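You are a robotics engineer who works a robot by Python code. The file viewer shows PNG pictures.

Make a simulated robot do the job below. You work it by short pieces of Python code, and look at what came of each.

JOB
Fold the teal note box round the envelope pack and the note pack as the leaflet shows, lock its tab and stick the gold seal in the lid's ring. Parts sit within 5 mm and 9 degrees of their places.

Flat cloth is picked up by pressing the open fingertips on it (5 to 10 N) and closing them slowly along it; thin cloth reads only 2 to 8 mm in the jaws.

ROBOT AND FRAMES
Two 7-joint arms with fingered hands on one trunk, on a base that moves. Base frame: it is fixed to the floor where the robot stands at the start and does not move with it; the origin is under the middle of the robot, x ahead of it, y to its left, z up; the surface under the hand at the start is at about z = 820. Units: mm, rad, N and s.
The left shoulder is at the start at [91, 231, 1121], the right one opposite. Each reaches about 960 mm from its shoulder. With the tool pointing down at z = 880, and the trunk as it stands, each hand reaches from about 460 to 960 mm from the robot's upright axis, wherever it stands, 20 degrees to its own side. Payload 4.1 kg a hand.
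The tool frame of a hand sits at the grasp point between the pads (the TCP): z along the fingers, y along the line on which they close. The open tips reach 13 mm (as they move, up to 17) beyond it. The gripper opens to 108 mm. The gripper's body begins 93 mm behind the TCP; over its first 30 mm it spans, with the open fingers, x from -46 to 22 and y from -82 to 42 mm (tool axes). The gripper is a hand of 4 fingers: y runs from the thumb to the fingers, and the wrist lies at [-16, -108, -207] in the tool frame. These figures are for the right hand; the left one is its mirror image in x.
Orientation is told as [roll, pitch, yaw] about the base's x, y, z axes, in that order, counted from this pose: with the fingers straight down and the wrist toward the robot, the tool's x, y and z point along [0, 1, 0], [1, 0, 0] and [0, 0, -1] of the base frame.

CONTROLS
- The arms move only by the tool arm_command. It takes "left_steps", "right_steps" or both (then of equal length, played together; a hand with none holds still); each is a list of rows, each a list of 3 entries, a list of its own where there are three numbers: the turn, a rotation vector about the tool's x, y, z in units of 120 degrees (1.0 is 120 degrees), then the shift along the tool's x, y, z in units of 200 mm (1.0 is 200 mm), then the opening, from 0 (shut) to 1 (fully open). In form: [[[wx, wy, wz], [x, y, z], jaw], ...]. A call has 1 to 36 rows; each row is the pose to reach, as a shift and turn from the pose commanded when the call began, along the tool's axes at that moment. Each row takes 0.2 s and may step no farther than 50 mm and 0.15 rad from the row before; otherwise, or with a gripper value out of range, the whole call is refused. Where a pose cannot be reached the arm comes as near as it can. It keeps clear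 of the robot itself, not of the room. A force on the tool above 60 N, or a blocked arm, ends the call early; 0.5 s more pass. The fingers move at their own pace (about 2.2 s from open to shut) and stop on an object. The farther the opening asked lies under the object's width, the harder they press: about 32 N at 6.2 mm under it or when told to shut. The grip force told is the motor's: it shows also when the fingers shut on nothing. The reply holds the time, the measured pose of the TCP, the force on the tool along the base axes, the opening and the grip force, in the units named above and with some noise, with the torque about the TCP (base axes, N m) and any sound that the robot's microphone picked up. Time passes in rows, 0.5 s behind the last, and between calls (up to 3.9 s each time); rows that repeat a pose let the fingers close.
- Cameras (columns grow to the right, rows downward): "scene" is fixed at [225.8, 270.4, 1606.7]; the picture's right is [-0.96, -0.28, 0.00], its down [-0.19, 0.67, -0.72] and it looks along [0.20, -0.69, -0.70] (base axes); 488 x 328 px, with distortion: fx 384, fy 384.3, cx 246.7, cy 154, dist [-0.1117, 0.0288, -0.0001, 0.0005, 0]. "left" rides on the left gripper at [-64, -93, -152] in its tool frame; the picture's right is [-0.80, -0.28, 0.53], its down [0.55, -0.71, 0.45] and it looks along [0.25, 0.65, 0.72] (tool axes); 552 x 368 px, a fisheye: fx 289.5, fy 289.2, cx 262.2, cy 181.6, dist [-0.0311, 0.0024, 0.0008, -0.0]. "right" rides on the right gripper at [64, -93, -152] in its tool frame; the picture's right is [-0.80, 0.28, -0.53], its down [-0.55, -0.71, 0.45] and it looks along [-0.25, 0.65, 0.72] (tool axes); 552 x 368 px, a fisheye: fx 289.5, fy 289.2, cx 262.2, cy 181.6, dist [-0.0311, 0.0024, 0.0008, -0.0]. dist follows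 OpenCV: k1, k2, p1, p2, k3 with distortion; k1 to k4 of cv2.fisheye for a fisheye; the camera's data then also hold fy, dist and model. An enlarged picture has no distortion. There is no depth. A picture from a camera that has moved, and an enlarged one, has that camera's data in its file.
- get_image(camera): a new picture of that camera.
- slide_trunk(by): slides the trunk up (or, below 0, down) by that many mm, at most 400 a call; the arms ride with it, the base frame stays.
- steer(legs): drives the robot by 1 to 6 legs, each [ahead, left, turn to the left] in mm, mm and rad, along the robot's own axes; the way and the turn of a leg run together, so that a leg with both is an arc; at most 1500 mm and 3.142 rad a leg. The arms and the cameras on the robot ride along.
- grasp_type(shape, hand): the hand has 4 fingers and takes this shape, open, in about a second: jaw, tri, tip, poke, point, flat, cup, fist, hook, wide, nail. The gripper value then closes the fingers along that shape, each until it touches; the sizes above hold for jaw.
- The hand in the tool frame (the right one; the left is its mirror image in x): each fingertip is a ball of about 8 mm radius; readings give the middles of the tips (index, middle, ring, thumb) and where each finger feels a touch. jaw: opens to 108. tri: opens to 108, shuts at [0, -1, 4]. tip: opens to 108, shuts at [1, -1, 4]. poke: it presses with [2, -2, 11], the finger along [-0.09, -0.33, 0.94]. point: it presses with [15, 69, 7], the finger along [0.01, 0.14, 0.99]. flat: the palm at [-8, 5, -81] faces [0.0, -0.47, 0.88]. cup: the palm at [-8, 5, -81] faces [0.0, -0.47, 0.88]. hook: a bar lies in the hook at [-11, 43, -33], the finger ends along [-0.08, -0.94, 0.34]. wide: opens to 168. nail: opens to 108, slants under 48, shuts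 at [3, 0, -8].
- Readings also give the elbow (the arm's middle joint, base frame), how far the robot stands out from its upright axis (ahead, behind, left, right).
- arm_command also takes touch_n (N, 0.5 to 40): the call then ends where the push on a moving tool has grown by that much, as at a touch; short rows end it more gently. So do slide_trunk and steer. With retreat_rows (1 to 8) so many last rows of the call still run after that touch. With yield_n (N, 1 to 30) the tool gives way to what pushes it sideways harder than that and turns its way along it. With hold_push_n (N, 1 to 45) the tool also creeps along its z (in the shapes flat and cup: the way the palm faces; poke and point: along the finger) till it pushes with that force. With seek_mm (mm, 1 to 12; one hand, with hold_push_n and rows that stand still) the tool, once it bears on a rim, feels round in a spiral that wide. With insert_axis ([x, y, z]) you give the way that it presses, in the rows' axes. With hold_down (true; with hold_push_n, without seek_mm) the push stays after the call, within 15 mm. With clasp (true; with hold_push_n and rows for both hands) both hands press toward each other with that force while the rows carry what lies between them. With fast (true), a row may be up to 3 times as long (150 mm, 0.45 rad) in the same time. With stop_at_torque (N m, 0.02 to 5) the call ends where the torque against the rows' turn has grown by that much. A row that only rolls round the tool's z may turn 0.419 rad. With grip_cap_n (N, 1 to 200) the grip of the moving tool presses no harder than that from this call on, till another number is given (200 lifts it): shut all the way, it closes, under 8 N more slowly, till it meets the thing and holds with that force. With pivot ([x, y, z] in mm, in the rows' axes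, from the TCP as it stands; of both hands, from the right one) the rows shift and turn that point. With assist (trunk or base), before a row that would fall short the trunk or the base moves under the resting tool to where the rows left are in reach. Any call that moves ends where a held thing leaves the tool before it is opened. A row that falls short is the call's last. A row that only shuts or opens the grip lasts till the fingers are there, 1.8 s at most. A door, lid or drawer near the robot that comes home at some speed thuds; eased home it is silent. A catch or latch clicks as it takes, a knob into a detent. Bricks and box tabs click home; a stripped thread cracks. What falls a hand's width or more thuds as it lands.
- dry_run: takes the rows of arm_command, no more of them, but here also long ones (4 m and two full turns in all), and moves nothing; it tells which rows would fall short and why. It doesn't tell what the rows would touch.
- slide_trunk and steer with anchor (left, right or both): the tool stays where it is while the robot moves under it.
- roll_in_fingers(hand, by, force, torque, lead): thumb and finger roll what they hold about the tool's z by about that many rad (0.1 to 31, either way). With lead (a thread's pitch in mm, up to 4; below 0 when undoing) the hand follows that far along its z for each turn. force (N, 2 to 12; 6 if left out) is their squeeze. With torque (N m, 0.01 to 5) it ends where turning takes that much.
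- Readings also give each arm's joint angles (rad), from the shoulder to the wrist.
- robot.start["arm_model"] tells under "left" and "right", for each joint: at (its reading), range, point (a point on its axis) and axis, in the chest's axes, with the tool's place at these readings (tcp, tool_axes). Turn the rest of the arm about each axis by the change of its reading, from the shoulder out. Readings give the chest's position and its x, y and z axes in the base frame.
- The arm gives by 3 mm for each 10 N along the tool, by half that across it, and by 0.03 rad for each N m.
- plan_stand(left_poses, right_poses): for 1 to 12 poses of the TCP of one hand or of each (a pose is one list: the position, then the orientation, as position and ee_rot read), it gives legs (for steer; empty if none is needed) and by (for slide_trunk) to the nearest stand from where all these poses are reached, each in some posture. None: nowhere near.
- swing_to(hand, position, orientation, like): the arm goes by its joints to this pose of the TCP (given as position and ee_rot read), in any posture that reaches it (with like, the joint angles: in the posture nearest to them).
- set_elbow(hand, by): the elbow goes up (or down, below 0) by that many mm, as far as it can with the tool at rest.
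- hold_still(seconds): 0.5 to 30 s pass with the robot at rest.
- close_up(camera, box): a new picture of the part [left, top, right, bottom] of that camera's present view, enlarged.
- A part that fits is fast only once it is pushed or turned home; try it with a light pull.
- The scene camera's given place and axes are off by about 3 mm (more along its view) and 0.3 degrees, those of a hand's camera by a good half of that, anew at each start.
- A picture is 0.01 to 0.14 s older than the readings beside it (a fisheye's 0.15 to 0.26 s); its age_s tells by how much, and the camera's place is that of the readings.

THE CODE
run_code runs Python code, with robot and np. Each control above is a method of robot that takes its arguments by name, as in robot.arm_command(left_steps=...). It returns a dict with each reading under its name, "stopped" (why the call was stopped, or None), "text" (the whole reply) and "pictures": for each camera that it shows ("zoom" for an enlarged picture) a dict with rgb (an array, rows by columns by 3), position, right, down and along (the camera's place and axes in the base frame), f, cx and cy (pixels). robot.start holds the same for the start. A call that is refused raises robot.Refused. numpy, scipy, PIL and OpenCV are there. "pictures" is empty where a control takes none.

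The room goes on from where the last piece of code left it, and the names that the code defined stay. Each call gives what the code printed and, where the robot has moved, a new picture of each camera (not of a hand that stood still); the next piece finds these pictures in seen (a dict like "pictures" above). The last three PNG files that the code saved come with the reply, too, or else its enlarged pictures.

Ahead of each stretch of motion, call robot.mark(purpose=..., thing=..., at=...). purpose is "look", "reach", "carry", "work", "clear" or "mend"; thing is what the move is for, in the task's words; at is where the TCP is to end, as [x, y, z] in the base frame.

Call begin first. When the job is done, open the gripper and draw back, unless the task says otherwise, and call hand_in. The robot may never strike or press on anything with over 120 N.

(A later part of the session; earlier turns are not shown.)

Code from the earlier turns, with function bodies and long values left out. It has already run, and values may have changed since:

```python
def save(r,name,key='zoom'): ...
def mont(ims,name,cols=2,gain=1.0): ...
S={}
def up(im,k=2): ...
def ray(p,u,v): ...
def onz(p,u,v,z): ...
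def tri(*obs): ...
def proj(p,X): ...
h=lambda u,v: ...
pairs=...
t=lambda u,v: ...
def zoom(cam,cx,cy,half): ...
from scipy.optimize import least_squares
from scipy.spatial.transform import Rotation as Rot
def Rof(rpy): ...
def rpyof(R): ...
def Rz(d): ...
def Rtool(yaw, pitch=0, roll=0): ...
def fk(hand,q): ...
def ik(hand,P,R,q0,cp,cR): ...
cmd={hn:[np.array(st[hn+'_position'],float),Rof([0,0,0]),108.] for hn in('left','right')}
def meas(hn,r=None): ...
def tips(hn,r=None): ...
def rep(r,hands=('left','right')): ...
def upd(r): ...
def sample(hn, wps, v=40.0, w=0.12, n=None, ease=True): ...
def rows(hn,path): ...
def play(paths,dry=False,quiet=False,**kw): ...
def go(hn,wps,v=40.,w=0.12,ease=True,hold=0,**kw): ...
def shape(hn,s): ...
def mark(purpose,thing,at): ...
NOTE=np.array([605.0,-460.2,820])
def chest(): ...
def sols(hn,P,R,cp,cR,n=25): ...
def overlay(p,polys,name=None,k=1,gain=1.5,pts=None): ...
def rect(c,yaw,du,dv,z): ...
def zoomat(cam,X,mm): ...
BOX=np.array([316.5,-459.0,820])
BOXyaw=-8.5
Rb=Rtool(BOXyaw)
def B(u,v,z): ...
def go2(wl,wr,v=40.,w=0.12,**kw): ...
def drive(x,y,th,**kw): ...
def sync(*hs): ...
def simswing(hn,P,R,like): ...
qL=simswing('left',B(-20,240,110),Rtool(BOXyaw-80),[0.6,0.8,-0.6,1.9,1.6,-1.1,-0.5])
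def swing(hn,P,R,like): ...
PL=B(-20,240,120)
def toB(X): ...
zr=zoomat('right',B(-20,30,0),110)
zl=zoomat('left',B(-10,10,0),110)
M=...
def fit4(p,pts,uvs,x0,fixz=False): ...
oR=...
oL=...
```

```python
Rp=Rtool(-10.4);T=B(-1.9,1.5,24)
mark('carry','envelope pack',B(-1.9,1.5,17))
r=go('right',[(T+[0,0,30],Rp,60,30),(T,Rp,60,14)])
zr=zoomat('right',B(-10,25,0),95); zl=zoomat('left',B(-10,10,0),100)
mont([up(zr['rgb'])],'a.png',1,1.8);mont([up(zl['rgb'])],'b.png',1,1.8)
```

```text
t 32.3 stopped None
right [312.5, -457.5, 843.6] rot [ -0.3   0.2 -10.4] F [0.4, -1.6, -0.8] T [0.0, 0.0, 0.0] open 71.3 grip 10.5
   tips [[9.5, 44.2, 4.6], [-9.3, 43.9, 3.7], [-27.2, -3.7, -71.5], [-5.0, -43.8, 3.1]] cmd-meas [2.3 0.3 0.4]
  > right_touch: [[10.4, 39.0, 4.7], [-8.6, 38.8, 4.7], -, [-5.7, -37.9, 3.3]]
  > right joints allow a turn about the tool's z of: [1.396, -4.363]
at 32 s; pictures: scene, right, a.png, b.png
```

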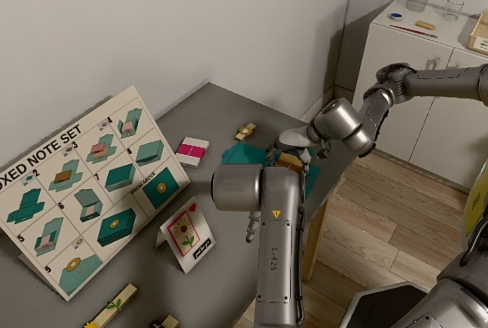

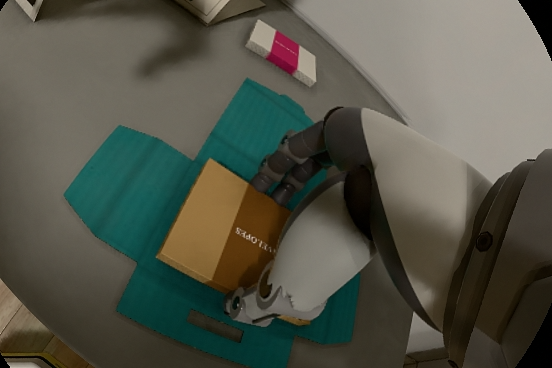

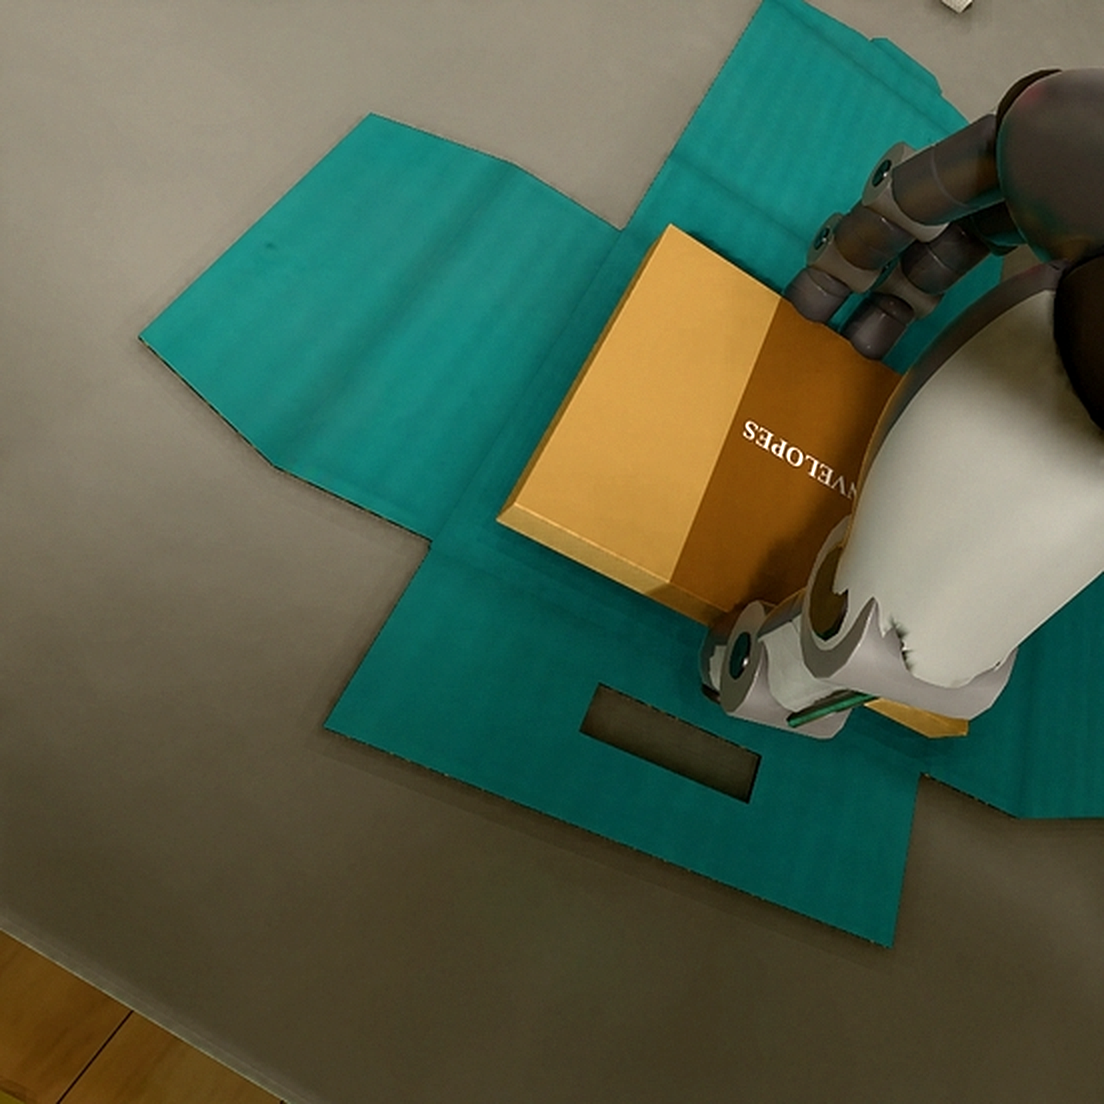

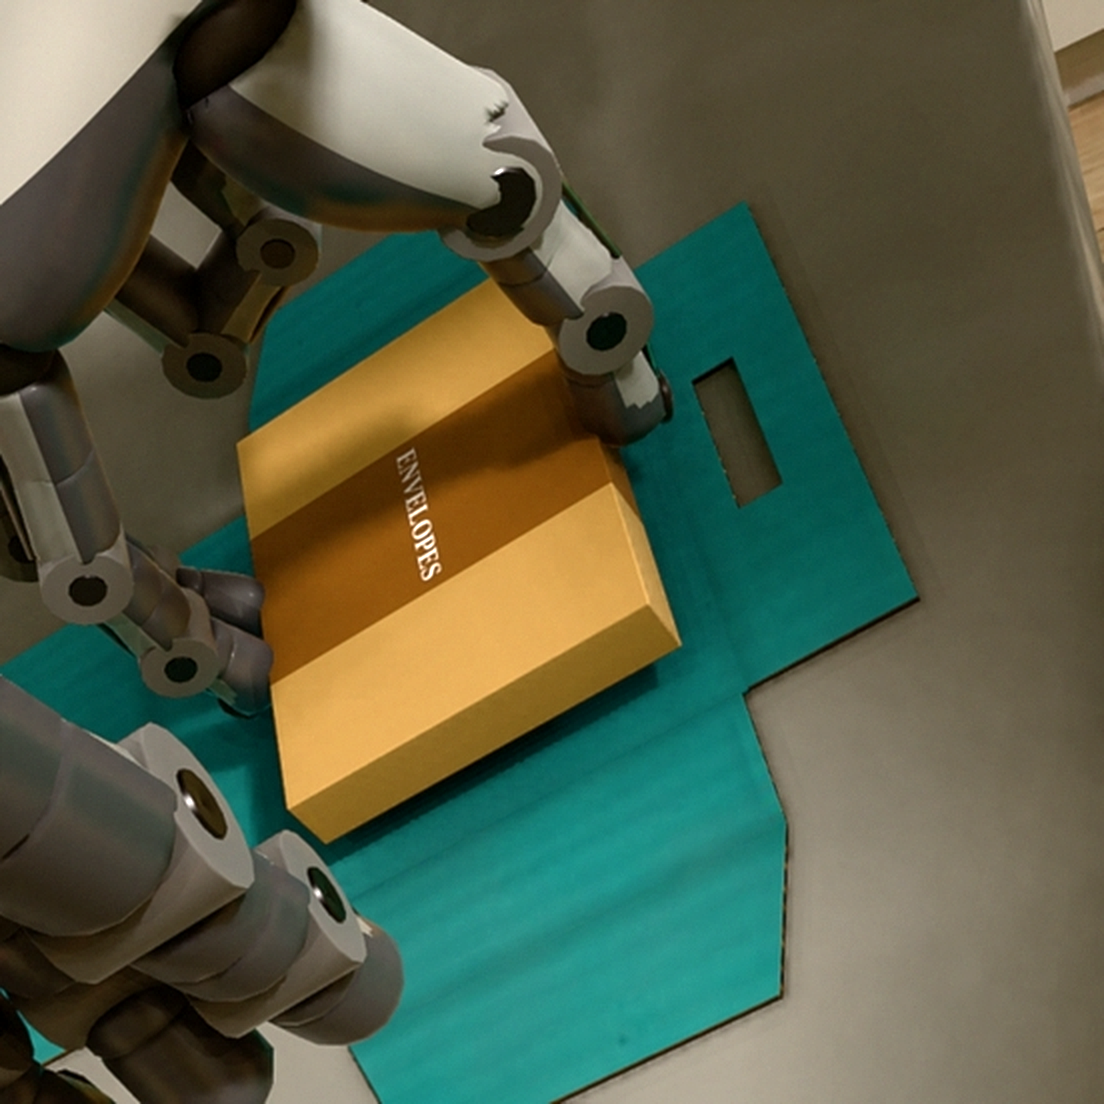

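```python
def reg(p,pts,uvs,prior=0.15):
    # returns a copy of camera p expressed in the blank frame, refined on the given points
    q=dict(p);Rm=Rz(-BOXyaw)
    q['position']=toB(p['position'])
    for k in('right','down','along'): q[k]=Rm@np.array(p[k])
    pts=np.array(pts,float);uvs=np.array(uvs,float)
    def mk(x):
        dR=Rot.from_rotvec(x[3:]/200).as_matrix();c=dict(q);c['position']=dR@q['position']+x[:3]
        for k in('right','down','along'): c[k]=dR@q[k]
        return c
    s=least_squares(lambda x:np.r_[(proj(mk(x),pts)-uvs).ravel(),x[:3]*prior*0.3,x[3:]*prior*3],np.zeros(6))
    print('reg shift',s.x[:3],'rot deg',np.degrees(s.x[3:]/200),'res',round(np.abs(s.fun[:-6]).max(),1))
    return mk(s.x)
def regM(p,o): return reg(p,[M[k]+(1,) for k in o],[h(*v) for v in o.values()])
cR_=regM(zr,{'frontL':(324,727),'frontR':(891,948),'baseFL':(431,541),'baseFR':(920,772),'baseBL':(624,228),'dustLF':(138,337),'dustLB':(371,113),'wallLF':(276,465),'wallLB':(513,161),'slot1':(580,732),'slot2':(750,802),'slot3':(761,755),'slot4':(598,684),'wallRF':(1018,817)})
cL_=regM(zl,{'frontL':(917,597),'frontR':(747,202),'baseFL':(744,691),'dustLF':(781,995),'wallLF':(787,822),'slot1':(782,485),'slot2':(733,356),'slot3':(692,381),'slot4':(739,507)})
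for a,b in(((670,224),(287,808)),((513,505),(648,602)),((497,520),(682,645)),((671,581),(611,483))):
    print(tri((cR_,*h(*a)),(cL_,*h(*b))))
print(onz(cL_,*h(237,444),20.5),onz(cR_,*h(968,722),20.5),onz(cR_,*h(966,736),8.5))
```

```text
reg shift [1.  1.9 1.7] rot deg [-0.7  0.2 -0.3] res 4.5
reg shift [-1.6  0.5 -1.3] rot deg [-0.2  0.  -0. ] res 2.6
(array([37.3, 54.9, 22.9]), np.float64(0.22651649589041722))
(array([-39.4,  55.2,  23.8]), np.float64(0.0007955563470714357))
(array([-39.4,  55. ,  11. ]), np.float64(0.3285320256858005))
(array([-39. ,  21.2,  22.8]), np.float64(0.3774332529756218))
[ 37.5 -57.7  20.5] [-36.2 -58.6  20.5] [-35.2 -68.6   8.5]
at 32 s; pictures: none, as the robot has not moved
```

```python
T2=cmd['right'][0]+[0,0,-11]
mark('carry','envelope pack',T2)
r=go('right',[(T2,Rp,60,2.2)],ease=False,touch_n=2)
```

```text
t 34.0 stopped stopped in row 5 (right hand): the force on the tool changed by as much as was asked; the commanded pose now lies on the row's line, as far along as the tool got
right [313.5, -457.2, 837.7] rot [ -0.3   0.1 -10.4] F [0.7, 0.8, 0.9] T [0.02, -0.01, -0.03] open 71.0 grip 9.8
   tips [[9.5, 44.2, 4.6], [-9.3, 43.9, 3.7], [-27.2, -3.7, -71.5], [-5.0, -43.8, 3.1]] cmd-meas [0. 0. 0.]
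  > right_touch: [[10.3, 39.0, 4.3], [-9.3, 39.6, 3.8], -, [-5.3, -38.2, 4.1]]
  > right joints allow a turn about the tool's z of: [1.396, -4.363]
  > stopped in row 5 (right hand): the force on the tool changed by as much as was asked; the commanded pose now lies on the row's line, as far along as the tool got
at 34 s; pictures: scene, right
```

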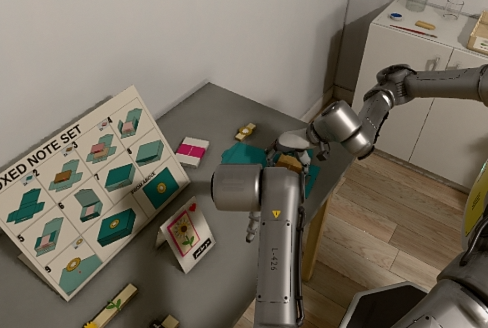

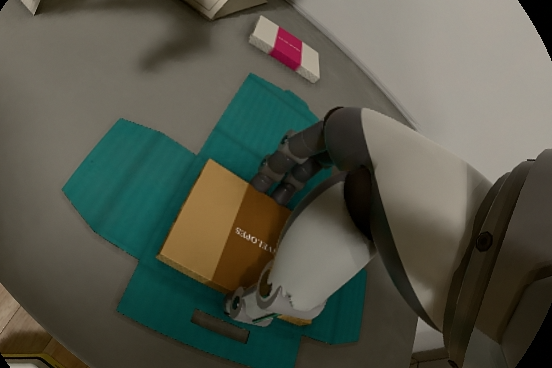

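```python
P=cmd['right'][0].copy()
Rn=Rtool(0);Tn=NOTE+[-2,-2,45]
wp=[(P+[0,0,22],Rp,90,14),(P+[70,-1,48],None,90,35),(Tn+[-45,0,14],Rn,92),(Tn,Rn,92,22)]
d=go('right',wp+[(Tn-[0,0,30],)],dry=True)
mark('clear','envelope pack',P+[0,0,22])
play({'right':[(P,Rp,90)]},quiet=True)
if 'short' not in d['text']:
    mark('reach','note pack',Tn)
    r=go('right',wp);print(r['right_joint angles'],r['right_elbow'])
zr=zoomat('right',NOTE+[0,10,10],75); zl=zoomat('left',B(-10,10,0),100)
mont([up(zr['rgb'])],'a.png',1,1.3);mont([up(zl['rgb'])],'b.png',1,1.8)
```

```text
every row is in reach
right fingertips at the last pose, as now bent (base frame): [[648.0, -452.0, 830.0], [648.0, -471.0, 830.0], [600.0, -489.0, 905.0], [560.0, -467.0, 831.0]]
t 39.2 stopped None
right [604.4, -462.9, 863.8] rot [-0.2  0.1 -0.2] F [0.7, 0.2, -0.8] T [-0.05, 0.01, 0.0] open 89.2 grip 0.1
   tips [[10.1, 52.8, 3.6], [-8.0, 53.6, 3.7], [-26.8, -7.4, -59.8], [-6.6, -54.9, 1.8]] cmd-meas [-1.4  0.7  1.2]
  > right joints allow a turn about the tool's z of: [0.524, -0.524]
[1.332, 0.148, -1.145, 0.824, 0.846, -0.981, 0.737] [168.9, -588.8, 1081.5]
at 39 s; pictures: scene, right, a.png, b.png
```

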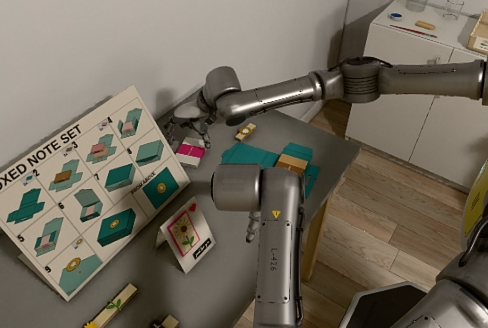

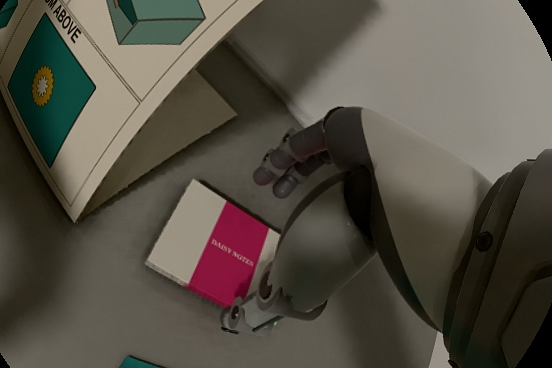

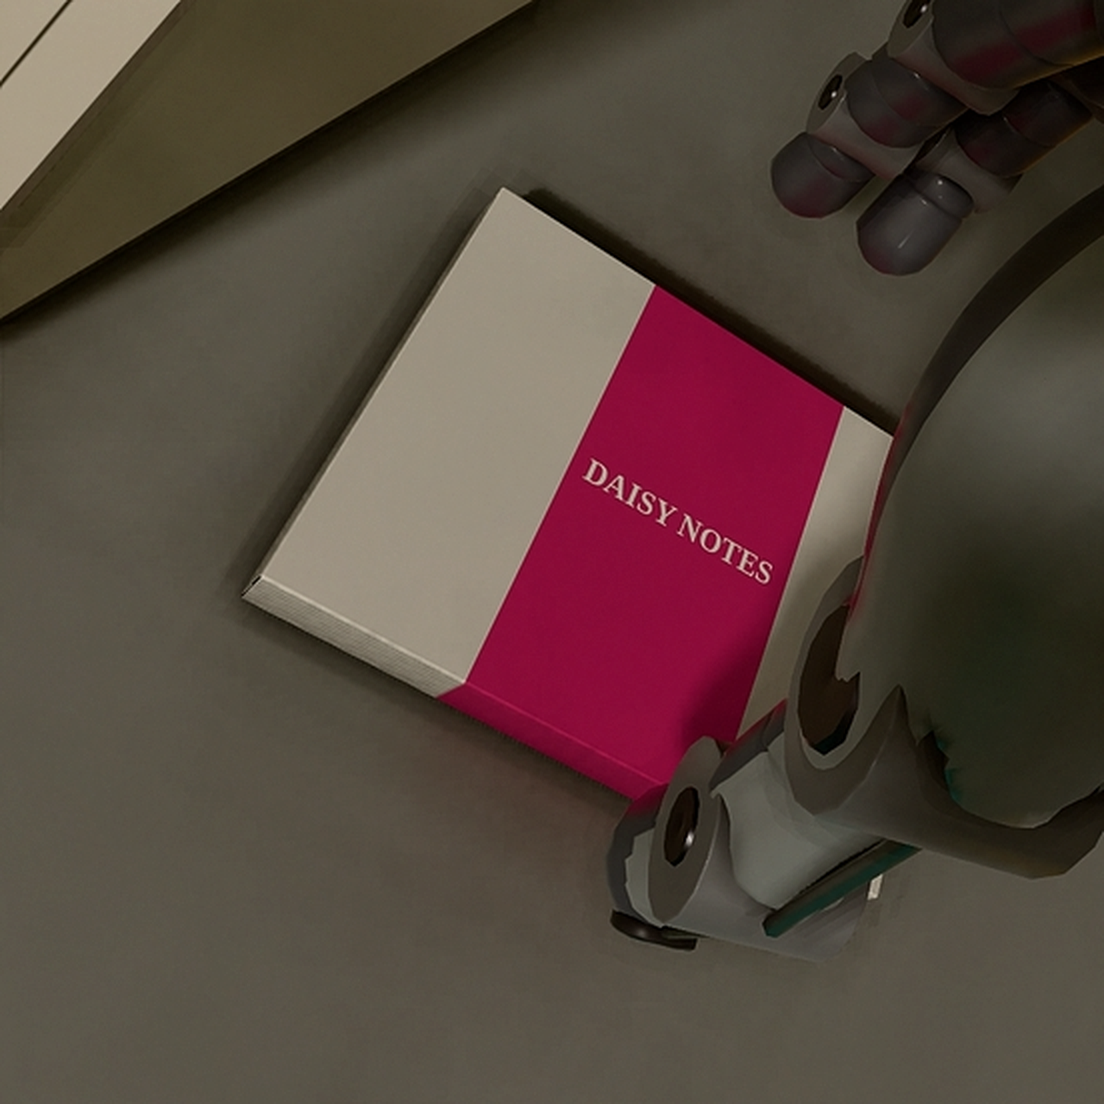

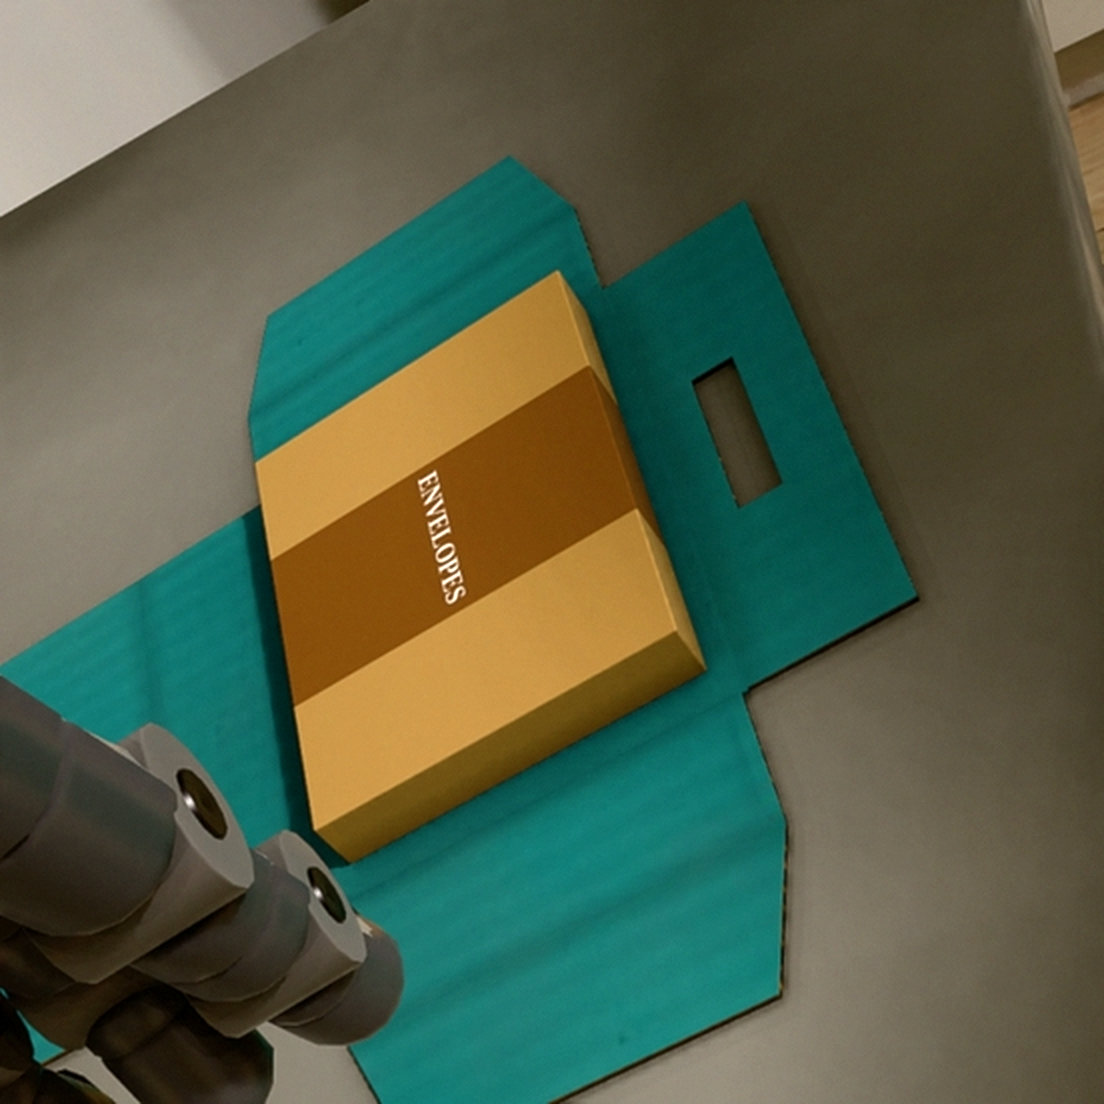

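```python
oL0={'frontL':(917,597),'frontR':(747,202),'baseFL':(744,691),'dustLF':(781,995),'wallLF':(787,822),'slot1':(782,485),'slot2':(733,356),'slot3':(692,381),'slot4':(739,507),'baseFR':(604,288),'dustRF':(510,156),'dustRB':(268,315),'wallRB':(248,417),'wallRF':(575,208)}
cL_=regM(zl,oL0)
for z in (13,14):
    C=np.array([onz(cL_,*h(*a),z) for a in((557,270),(255,461),(314,826),(675,629))]);print(C,C.mean(0))
print(onz(cL_,*h(707,669),1),onz(cL_,*h(352,862),1))
for z in (832,833,834):
    print([onz(zr,*h(*a),z)[:2] for a in((503,188),(261,576),(467,683),(656,285),(843,406))])
print(onz(zr,*h(242,597),820),onz(zr,*h(437,698),820))
```

```text
reg shift [-1.7  2.1  0.1] rot deg [0.  0.  0.1] res 2.5
[[-39.6 -59.5  13. ]
 [ 38.3 -59.8  13. ]
 [ 37.9  52.2  13. ]
 [-39.8  52.7  13. ]] [-0.8 -3.6 13. ]
[[-39.8 -58.1  14. ]
 [ 37.7 -58.3  14. ]
 [ 37.4  53.3  14. ]
 [-40.   53.7  14. ]] [-1.2 -2.3 14. ]
[-40.3  53.2   1. ] [37.3 53.6  1. ]
[array([ 638.9, -410.6]), array([ 564.8, -410.6]), array([ 564.9, -442.5]), array([ 639.1, -442.3]), array([ 639. , -484.6])]
[array([ 638.2, -410.5]), array([ 564.5, -410.5]), array([ 564.6, -442.3]), array([ 638.4, -442.1]), array([ 638.3, -484.1])]
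[array([ 637.5, -410.5]), array([ 564.2, -410.5]), array([ 564.3, -442. ]), array([ 637.7, -441.8]), array([ 637.6, -483.6])]
[ 564.6 -410.7  820. ] [ 564.6 -442.3  820. ]
at 39 s; pictures: none, as the robot has not moved
```

```python
G=np.array([601.0,-463.0,834.8])
mark('reach','note pack',G)
r=go('right',[(G,Rn,90,7)],touch_n=3)
if not r['stopped']:
    r=play({'right':[(G,Rn,78),(G,Rn,56),(G,Rn,56),(G,Rn,56)]},grip_cap_n=10)
```

```text
t 40.9 stopped None
right [601.9, -464.2, 834.2] rot [-0.2  0.1 -0.2] F [0.1, -0.3, 0.0] T [-0.04, -0.02, 0.0] open 88.1 grip 0.1
   tips [[10.1, 52.8, 3.6], [-8.0, 53.6, 3.7], [-26.8, -7.4, -59.8], [-5.2, -52.6, 2.4]] cmd-meas [-0.9  1.2  0.6]
  > right joints allow a turn about the tool's z of: [0.524, -0.349]
t 42.6 stopped None
right [601.8, -464.2, 834.0] rot [-0.1  0.1 -0.2] F [0.1, 0.3, 0.0] T [0.0, -0.01, -0.02] open 68.9 grip 10.2
   tips [[10.1, 42.7, 4.1], [-8.8, 41.9, 3.1], [-27.2, -7.0, -66.4], [-4.2, -42.3, 2.7]] cmd-meas [-0.8  1.2  0.8]
  > left_mean force: [0.12, -0.15, -0.18]
  > right_mean force: [0.01, 0.14, -0.07]
  > right_touch: [[9.0, 37.5, 4.4], [-9.4, 38.2, 3.9], -, [-4.0, -36.1, 3.4]]
  > right joints allow a turn about the tool's z of: [0.524, -0.349]
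at 43 s; pictures: scene, right
```

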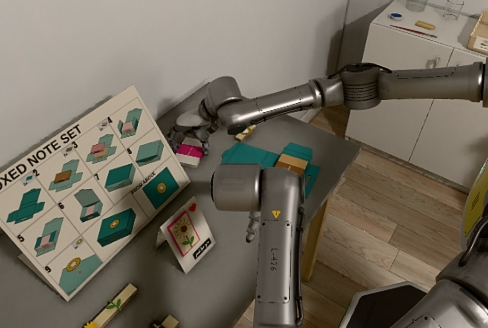

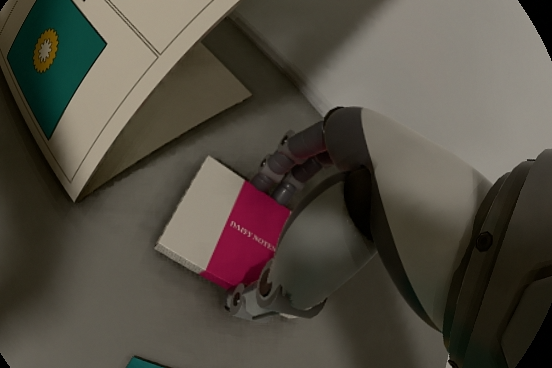

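```python
Rp=Rtool(-9.2);T=B(-2.0,-2.3,35)
wp=[(G+[-8,0,22],Rn,56,14),(G+[-80,1,48],None,56,35),(T+[45,-3,24],Rp,56),(T,Rp,56,18)]
d=go('right',wp,dry=True)
if 'short' not in d['text']:
    mark('carry','note pack',T)
    r=go('right',wp);print(r['right_joint angles'],r['right_elbow'])
zr=zoomat('right',B(-10,25,0),95); zl=zoomat('left',B(-10,10,0),100)
mont([up(zr['rgb'])],'a.png',1,1.8);mont([up(zl['rgb'])],'b.png',1,1.8)
```

```text
every row is in reach
right fingertips at the last pose, as now bent (base frame): [[360.0, -458.0, 850.0], [356.0, -477.0, 850.0], [304.0, -487.0, 920.0], [273.0, -458.0, 851.0]]
t 44.0 stopped stopped in row 5 (right hand): the held thing left the tool; the commanded pose is now the measured one
right [586.3, -463.0, 863.5] rot [-0.3 -0.1 -0.2] F [0.3, 0.4, 0.5] T [-0.01, 0.01, 0.01] open 54.6 grip 0.1
   tips [[8.9, 36.0, 3.7], [-9.2, 34.5, 4.1], [-26.6, -7.9, -59.8], [-3.1, -35.1, 3.0]] cmd-meas [0. 0. 0.]
  > right joints allow a turn about the tool's z of: [0.873, -0.698]
  > stopped in row 5 (right hand): the held thing left the tool; the commanded pose is now the measured one
[1.293, 0.22, -1.155, 0.998, 0.796, -1.037, 0.826] [157.0, -617.7, 1071.0]
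Traceback (most recent call last):
  File "code32", line 8, in <module>
    zr=zoomat('right',B(-10,25,0),95); zl=zoomat('left',B(-10,10,0),100)
  File "code13", line 17, in zoomat
    return zoom(cam,uv[0],uv[1],max(8,p['f']*mm/d))
  File "code7", line 6, in zoom
    return robot.close_up(camera=cam,box=[int(round(x)) for x in b])['pictures']['zoom']
           ~~~~~~~~~~~~~~^^^^^^^^^^^^^^^^^^^^^^^^^^^^^^^^^^^^^^^^^^^
Refused: 433 is not a number from 0 to 368
at 44 s; pictures: scene, right
```

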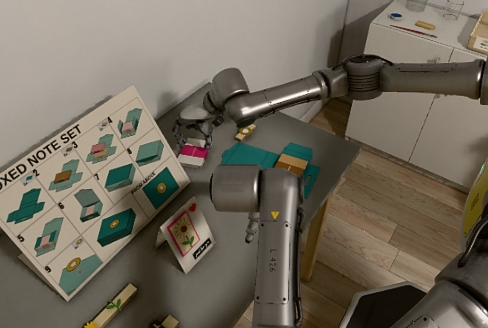

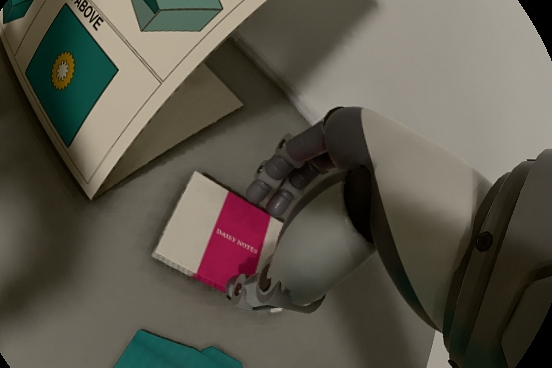

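```python
zr=zoomat('right',NOTE+[0,10,10],75); zs=zoomat('scene',NOTE+[0,0,25],70)
mont([up(zr['rgb'])],'a.png',1,1.3);mont([overlay(zs,[rect(NOTE,0,74.5,104.3,832.5)],k=2,pts=tips('right'))],'b.png',1,1.)
```

```text
at 44 s; pictures: a.png, b.png
```

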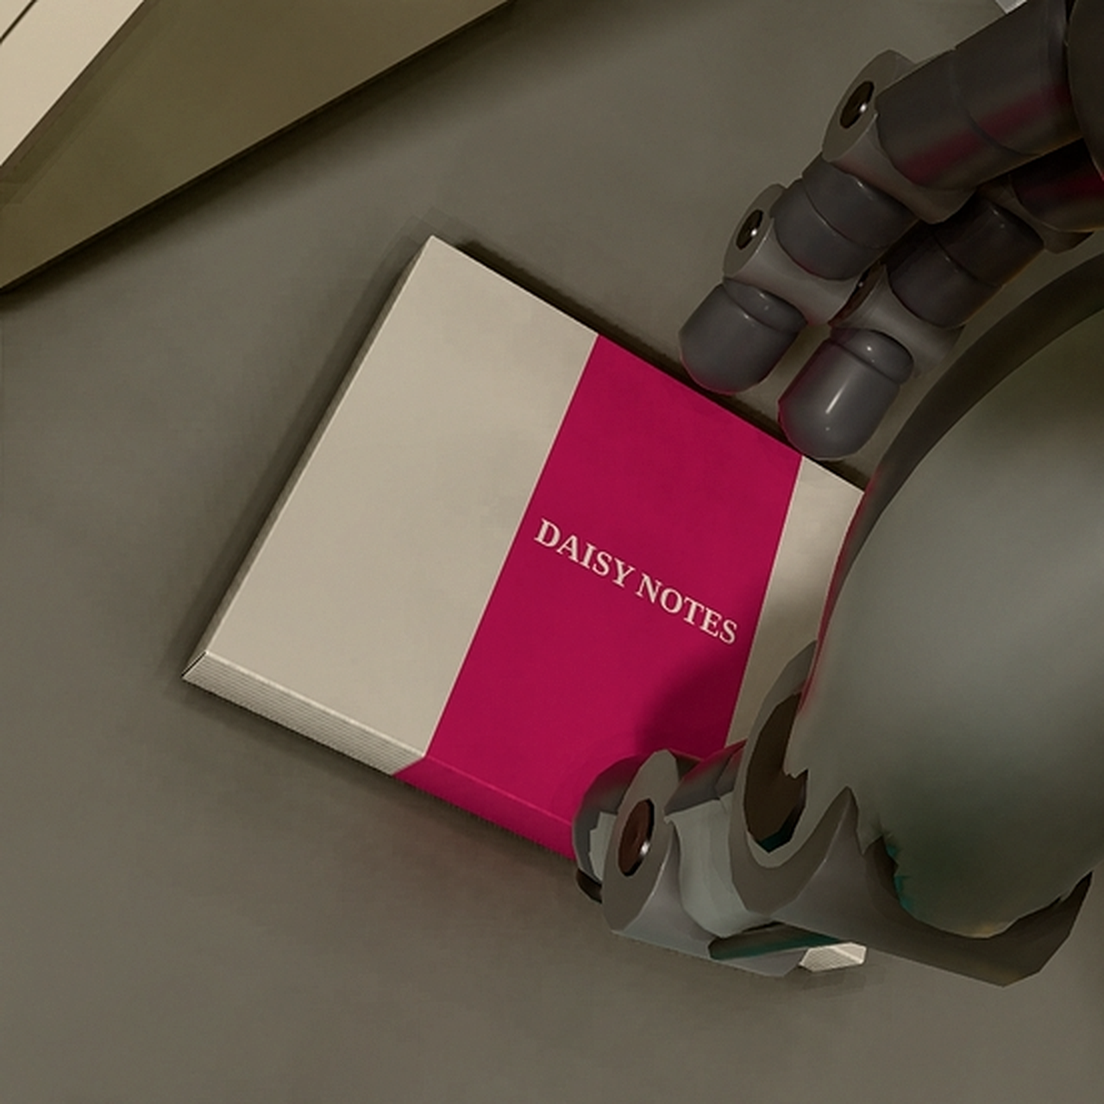

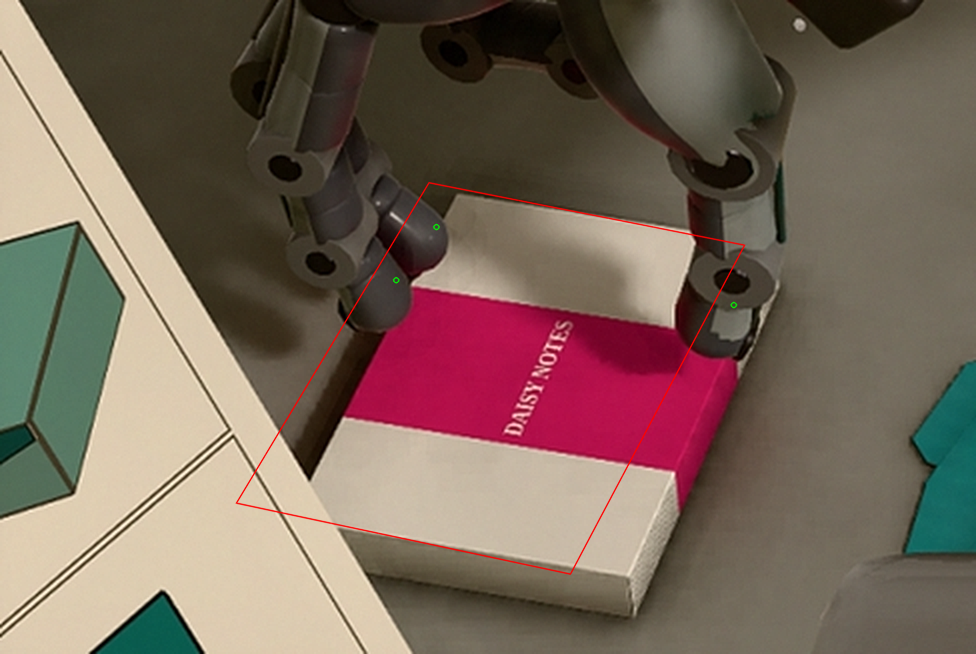

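```python
C=np.array([onz(zr,*h(*a),832.3) for a in((432,236),(207,652),(426,755),(599,334),(802,456),(865,950))]);print(C)
e=C[4]-C[0];yaw=np.degrees(np.arctan2(e[0],-e[1]));e2=C[0]-C[1];print(yaw,np.degrees(np.arctan2(e2[1],e2[0])))
yaw=(yaw+np.degrees(np.arctan2(e2[1],e2[0])))/2
ctr=(C[0]+C[1])/2+Rz(yaw)@[0,-52.6,0];print(ctr)
Rn=Rtool(yaw,0.7)
G=np.array([ctr[0]-0.5,ctr[1]+2.0,830.0])
mark('mend','note pack',G)
r=go('right',[(G+[0,0,22],Rn,90,4)])
r=go('right',[(G,Rn,90,4)],ease=False,touch_n=2.5)
print(tips('right'))
```

```text
[[ 628.8 -407.4  832.3]
 [ 555.5 -411.4  832.3]
 [ 557.2 -442.7  832.3]
 [ 630.7 -438.8  832.3]
 [ 632.7 -480.9  832.3]
 [ 562.6 -515.8  832.3]]
3.0245799714707107 3.087510602609602
[ 595.  -461.9  832.3]
t 45.5 stopped None
right [593.2, -458.6, 850.6] rot [-0.1 -0.8  3.1] F [0.8, -0.2, 0.7] T [-0.02, 0.03, -0.02] open 91.7 grip 0.0
   tips [[9.5, 51.7, 5.0], [-8.7, 52.2, 5.0], [-26.2, -7.6, -59.9], [-5.9, -51.6, 3.7]] cmd-meas [ 1.3 -1.3  1.4]
  > right joints allow a turn about the tool's z of: [0.698, -0.524]
t 47.5 stopped stopped in row 6 (right hand): the force on the tool changed by as much as was asked; the commanded pose now lies on the row's line, as far along as the tool got
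right [591.9, -460.0, 833.0] rot [-0.2 -0.7  3.1] F [-2.6, -0.4, 3.0] T [-0.01, 0.18, 0.0] open 85.9 grip 9.9
   tips [[8.2, 45.8, 5.8], [-8.5, 45.8, 3.8], [-27.6, -8.1, -63.6], [-5.8, -44.6, 3.8]] cmd-meas [0. 0. 0.]
  > right_touch: [[8.5, 37.7, 6.6], -, -, [-1.8, -47.7, 12.5]]
  > right joints allow a turn about the tool's z of: [0.698, -0.524]
  > stopped in row 6 (right hand): the force on the tool changed by as much as was asked; the commanded pose now lies on the row's line, as far along as the tool got
[[ 637.3 -449.4  827.7]
 [ 638.1 -466.   829.8]
 [ 584.5 -487.8  896.6]
 [ 547.7 -468.2  828.7]]
at 47 s; pictures: scene, right
```

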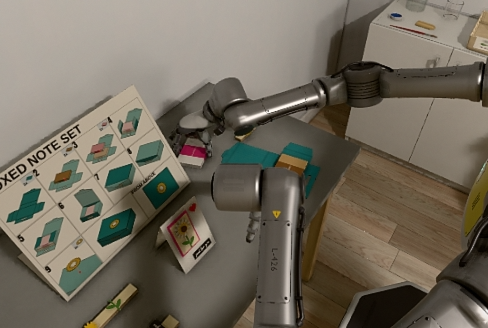

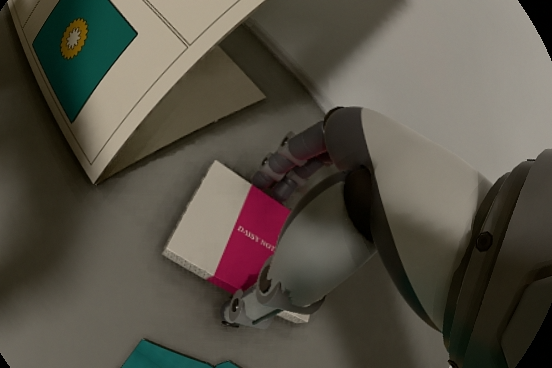

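```python
r=robot.get_image(camera='right');print(r['text'])
zr=zoomat('right',NOTE+[-10,10,10],75); zs=zoomat('scene',NOTE+[-10,0,15],70)
mont([zr['rgb'],zs['rgb']],'a.png',2,1.5)
```

```text
taken
at 47 s; pictures: a.png
```

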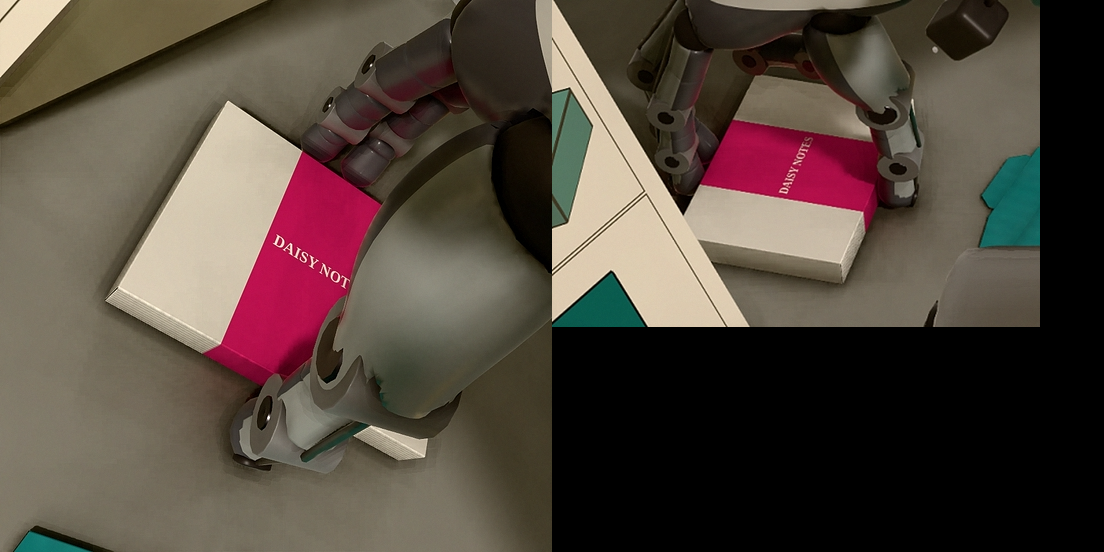

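```python
G=cmd['right'][0].copy();G[2]=832.8
mark('mend','note pack',G)
r=play({'right':[(G,Rn,56)]*3},grip_cap_n=10)
zr=zoomat('right',NOTE+[-10,10,10],75); zs=zoomat('scene',NOTE+[-10,0,15],70)
mont([zr['rgb'],zs['rgb']],'a.png',2,1.5)
```

```text
t 48.7 stopped None
right [592.8, -459.5, 832.0] rot [-0.1 -0.6  2.9] F [-0.5, 0.7, 2.5] T [-0.02, 0.15, -0.02] open 69.0 grip 10.2
   tips [[9.6, 42.4, 3.8], [-9.1, 41.4, 4.0], [-26.8, -3.9, -70.7], [-5.5, -42.3, 3.3]] cmd-meas [-0.9 -0.5  0.8]
  > left_mean force: [-0.01, -0.15, 0.0]
  > right_mean force: [-0.93, 0.1, 2.33]
  > right_touch: [[8.8, 35.6, 4.3], [-9.9, 35.8, 3.8], -, [-4.4, -39.9, 4.5]]
  > right joints allow a turn about the tool's z of: [0.698, -0.524]
at 49 s; pictures: scene, right, a.png
```

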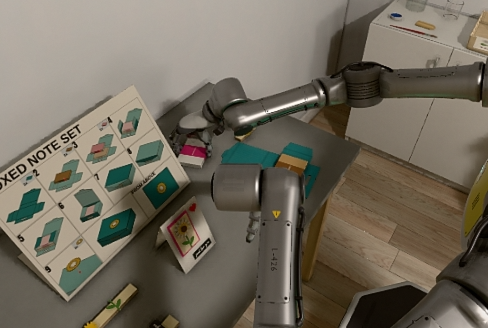

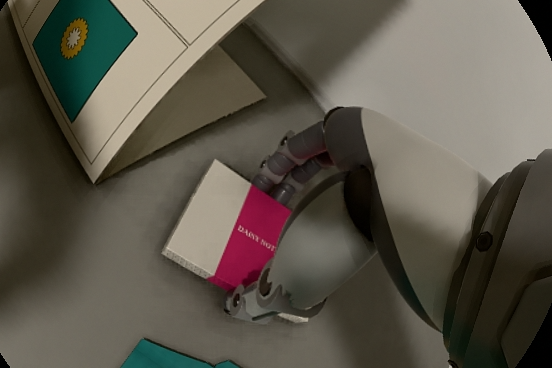

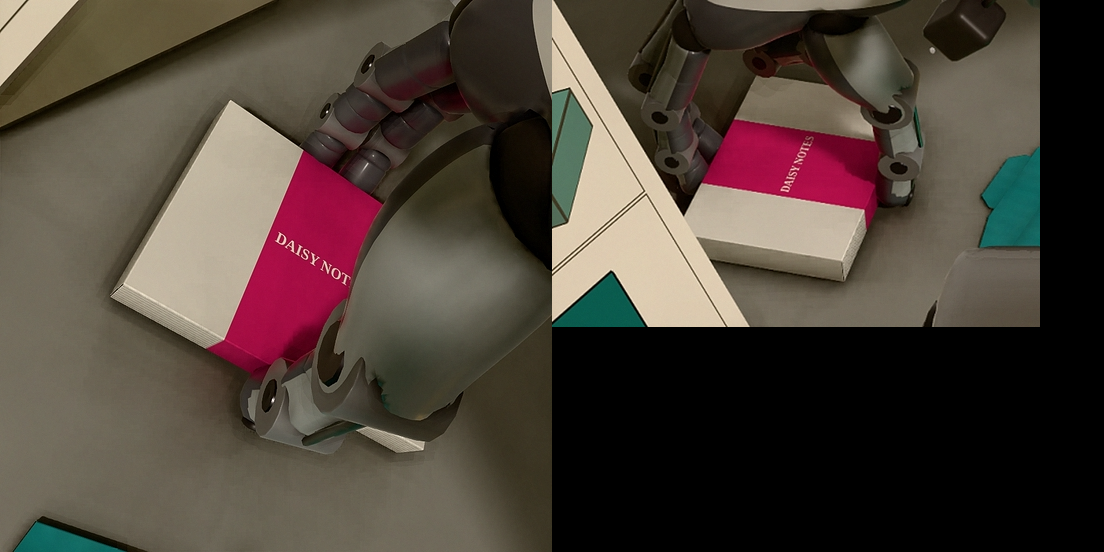

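```python
Rp=Rtool(-8.8,0.7);T=B(-2.0,-1.5,33)
wp=[(G+[-2,0,18],Rn,56,8),(G+[-70,1,44],None,56,28),(T+[45,-3,22],Rp,56,35),(T,Rp,56,16)]
d=go('right',wp,dry=True)
if 'short' not in d['text']:
    mark('carry','note pack',T)
    r=go('right',wp);print(r['right_joint angles'],r['right_elbow'])
if not r['stopped']:
    zr=zoomat('right',B(-10,25,0),95); zl=zoomat('left',B(-10,10,0),100)
    mont([up(zr['rgb'])],'a.png',1,1.6);mont([up(zl['rgb'])],'b.png',1,1.6)
```

```text
every row is in reach
right fingertips at the last pose, as now bent (base frame): [[359.0, -457.0, 848.0], [356.0, -475.0, 848.0], [307.0, -486.0, 922.0], [273.0, -458.0, 847.0]]
t 52.9 stopped None
right [314.4, -460.9, 851.0] rot [-0.1 -1.  -8.7] F [0.2, -0.7, -0.7] T [0.01, -0.01, 0.02] open 68.3 grip 9.7
   tips [[9.6, 42.4, 3.8], [-9.8, 43.6, 4.4], [-26.8, -3.9, -70.7], [-2.8, -43.0, 3.0]] cmd-meas [-0.1  0.7  2. ]
  > right_touch: [[8.1, 37.1, 3.9], [-9.7, 37.3, 3.7], -, [-4.3, -37.3, 3.0]]
  > right joints allow a turn about the tool's z of: [1.396, -4.363]
[0.915, 0.557, -1.189, 2.149, 0.4, -1.655, 1.407] [45.3, -751.6, 978.7]
at 53 s; pictures: scene, right, a.png, b.png
```

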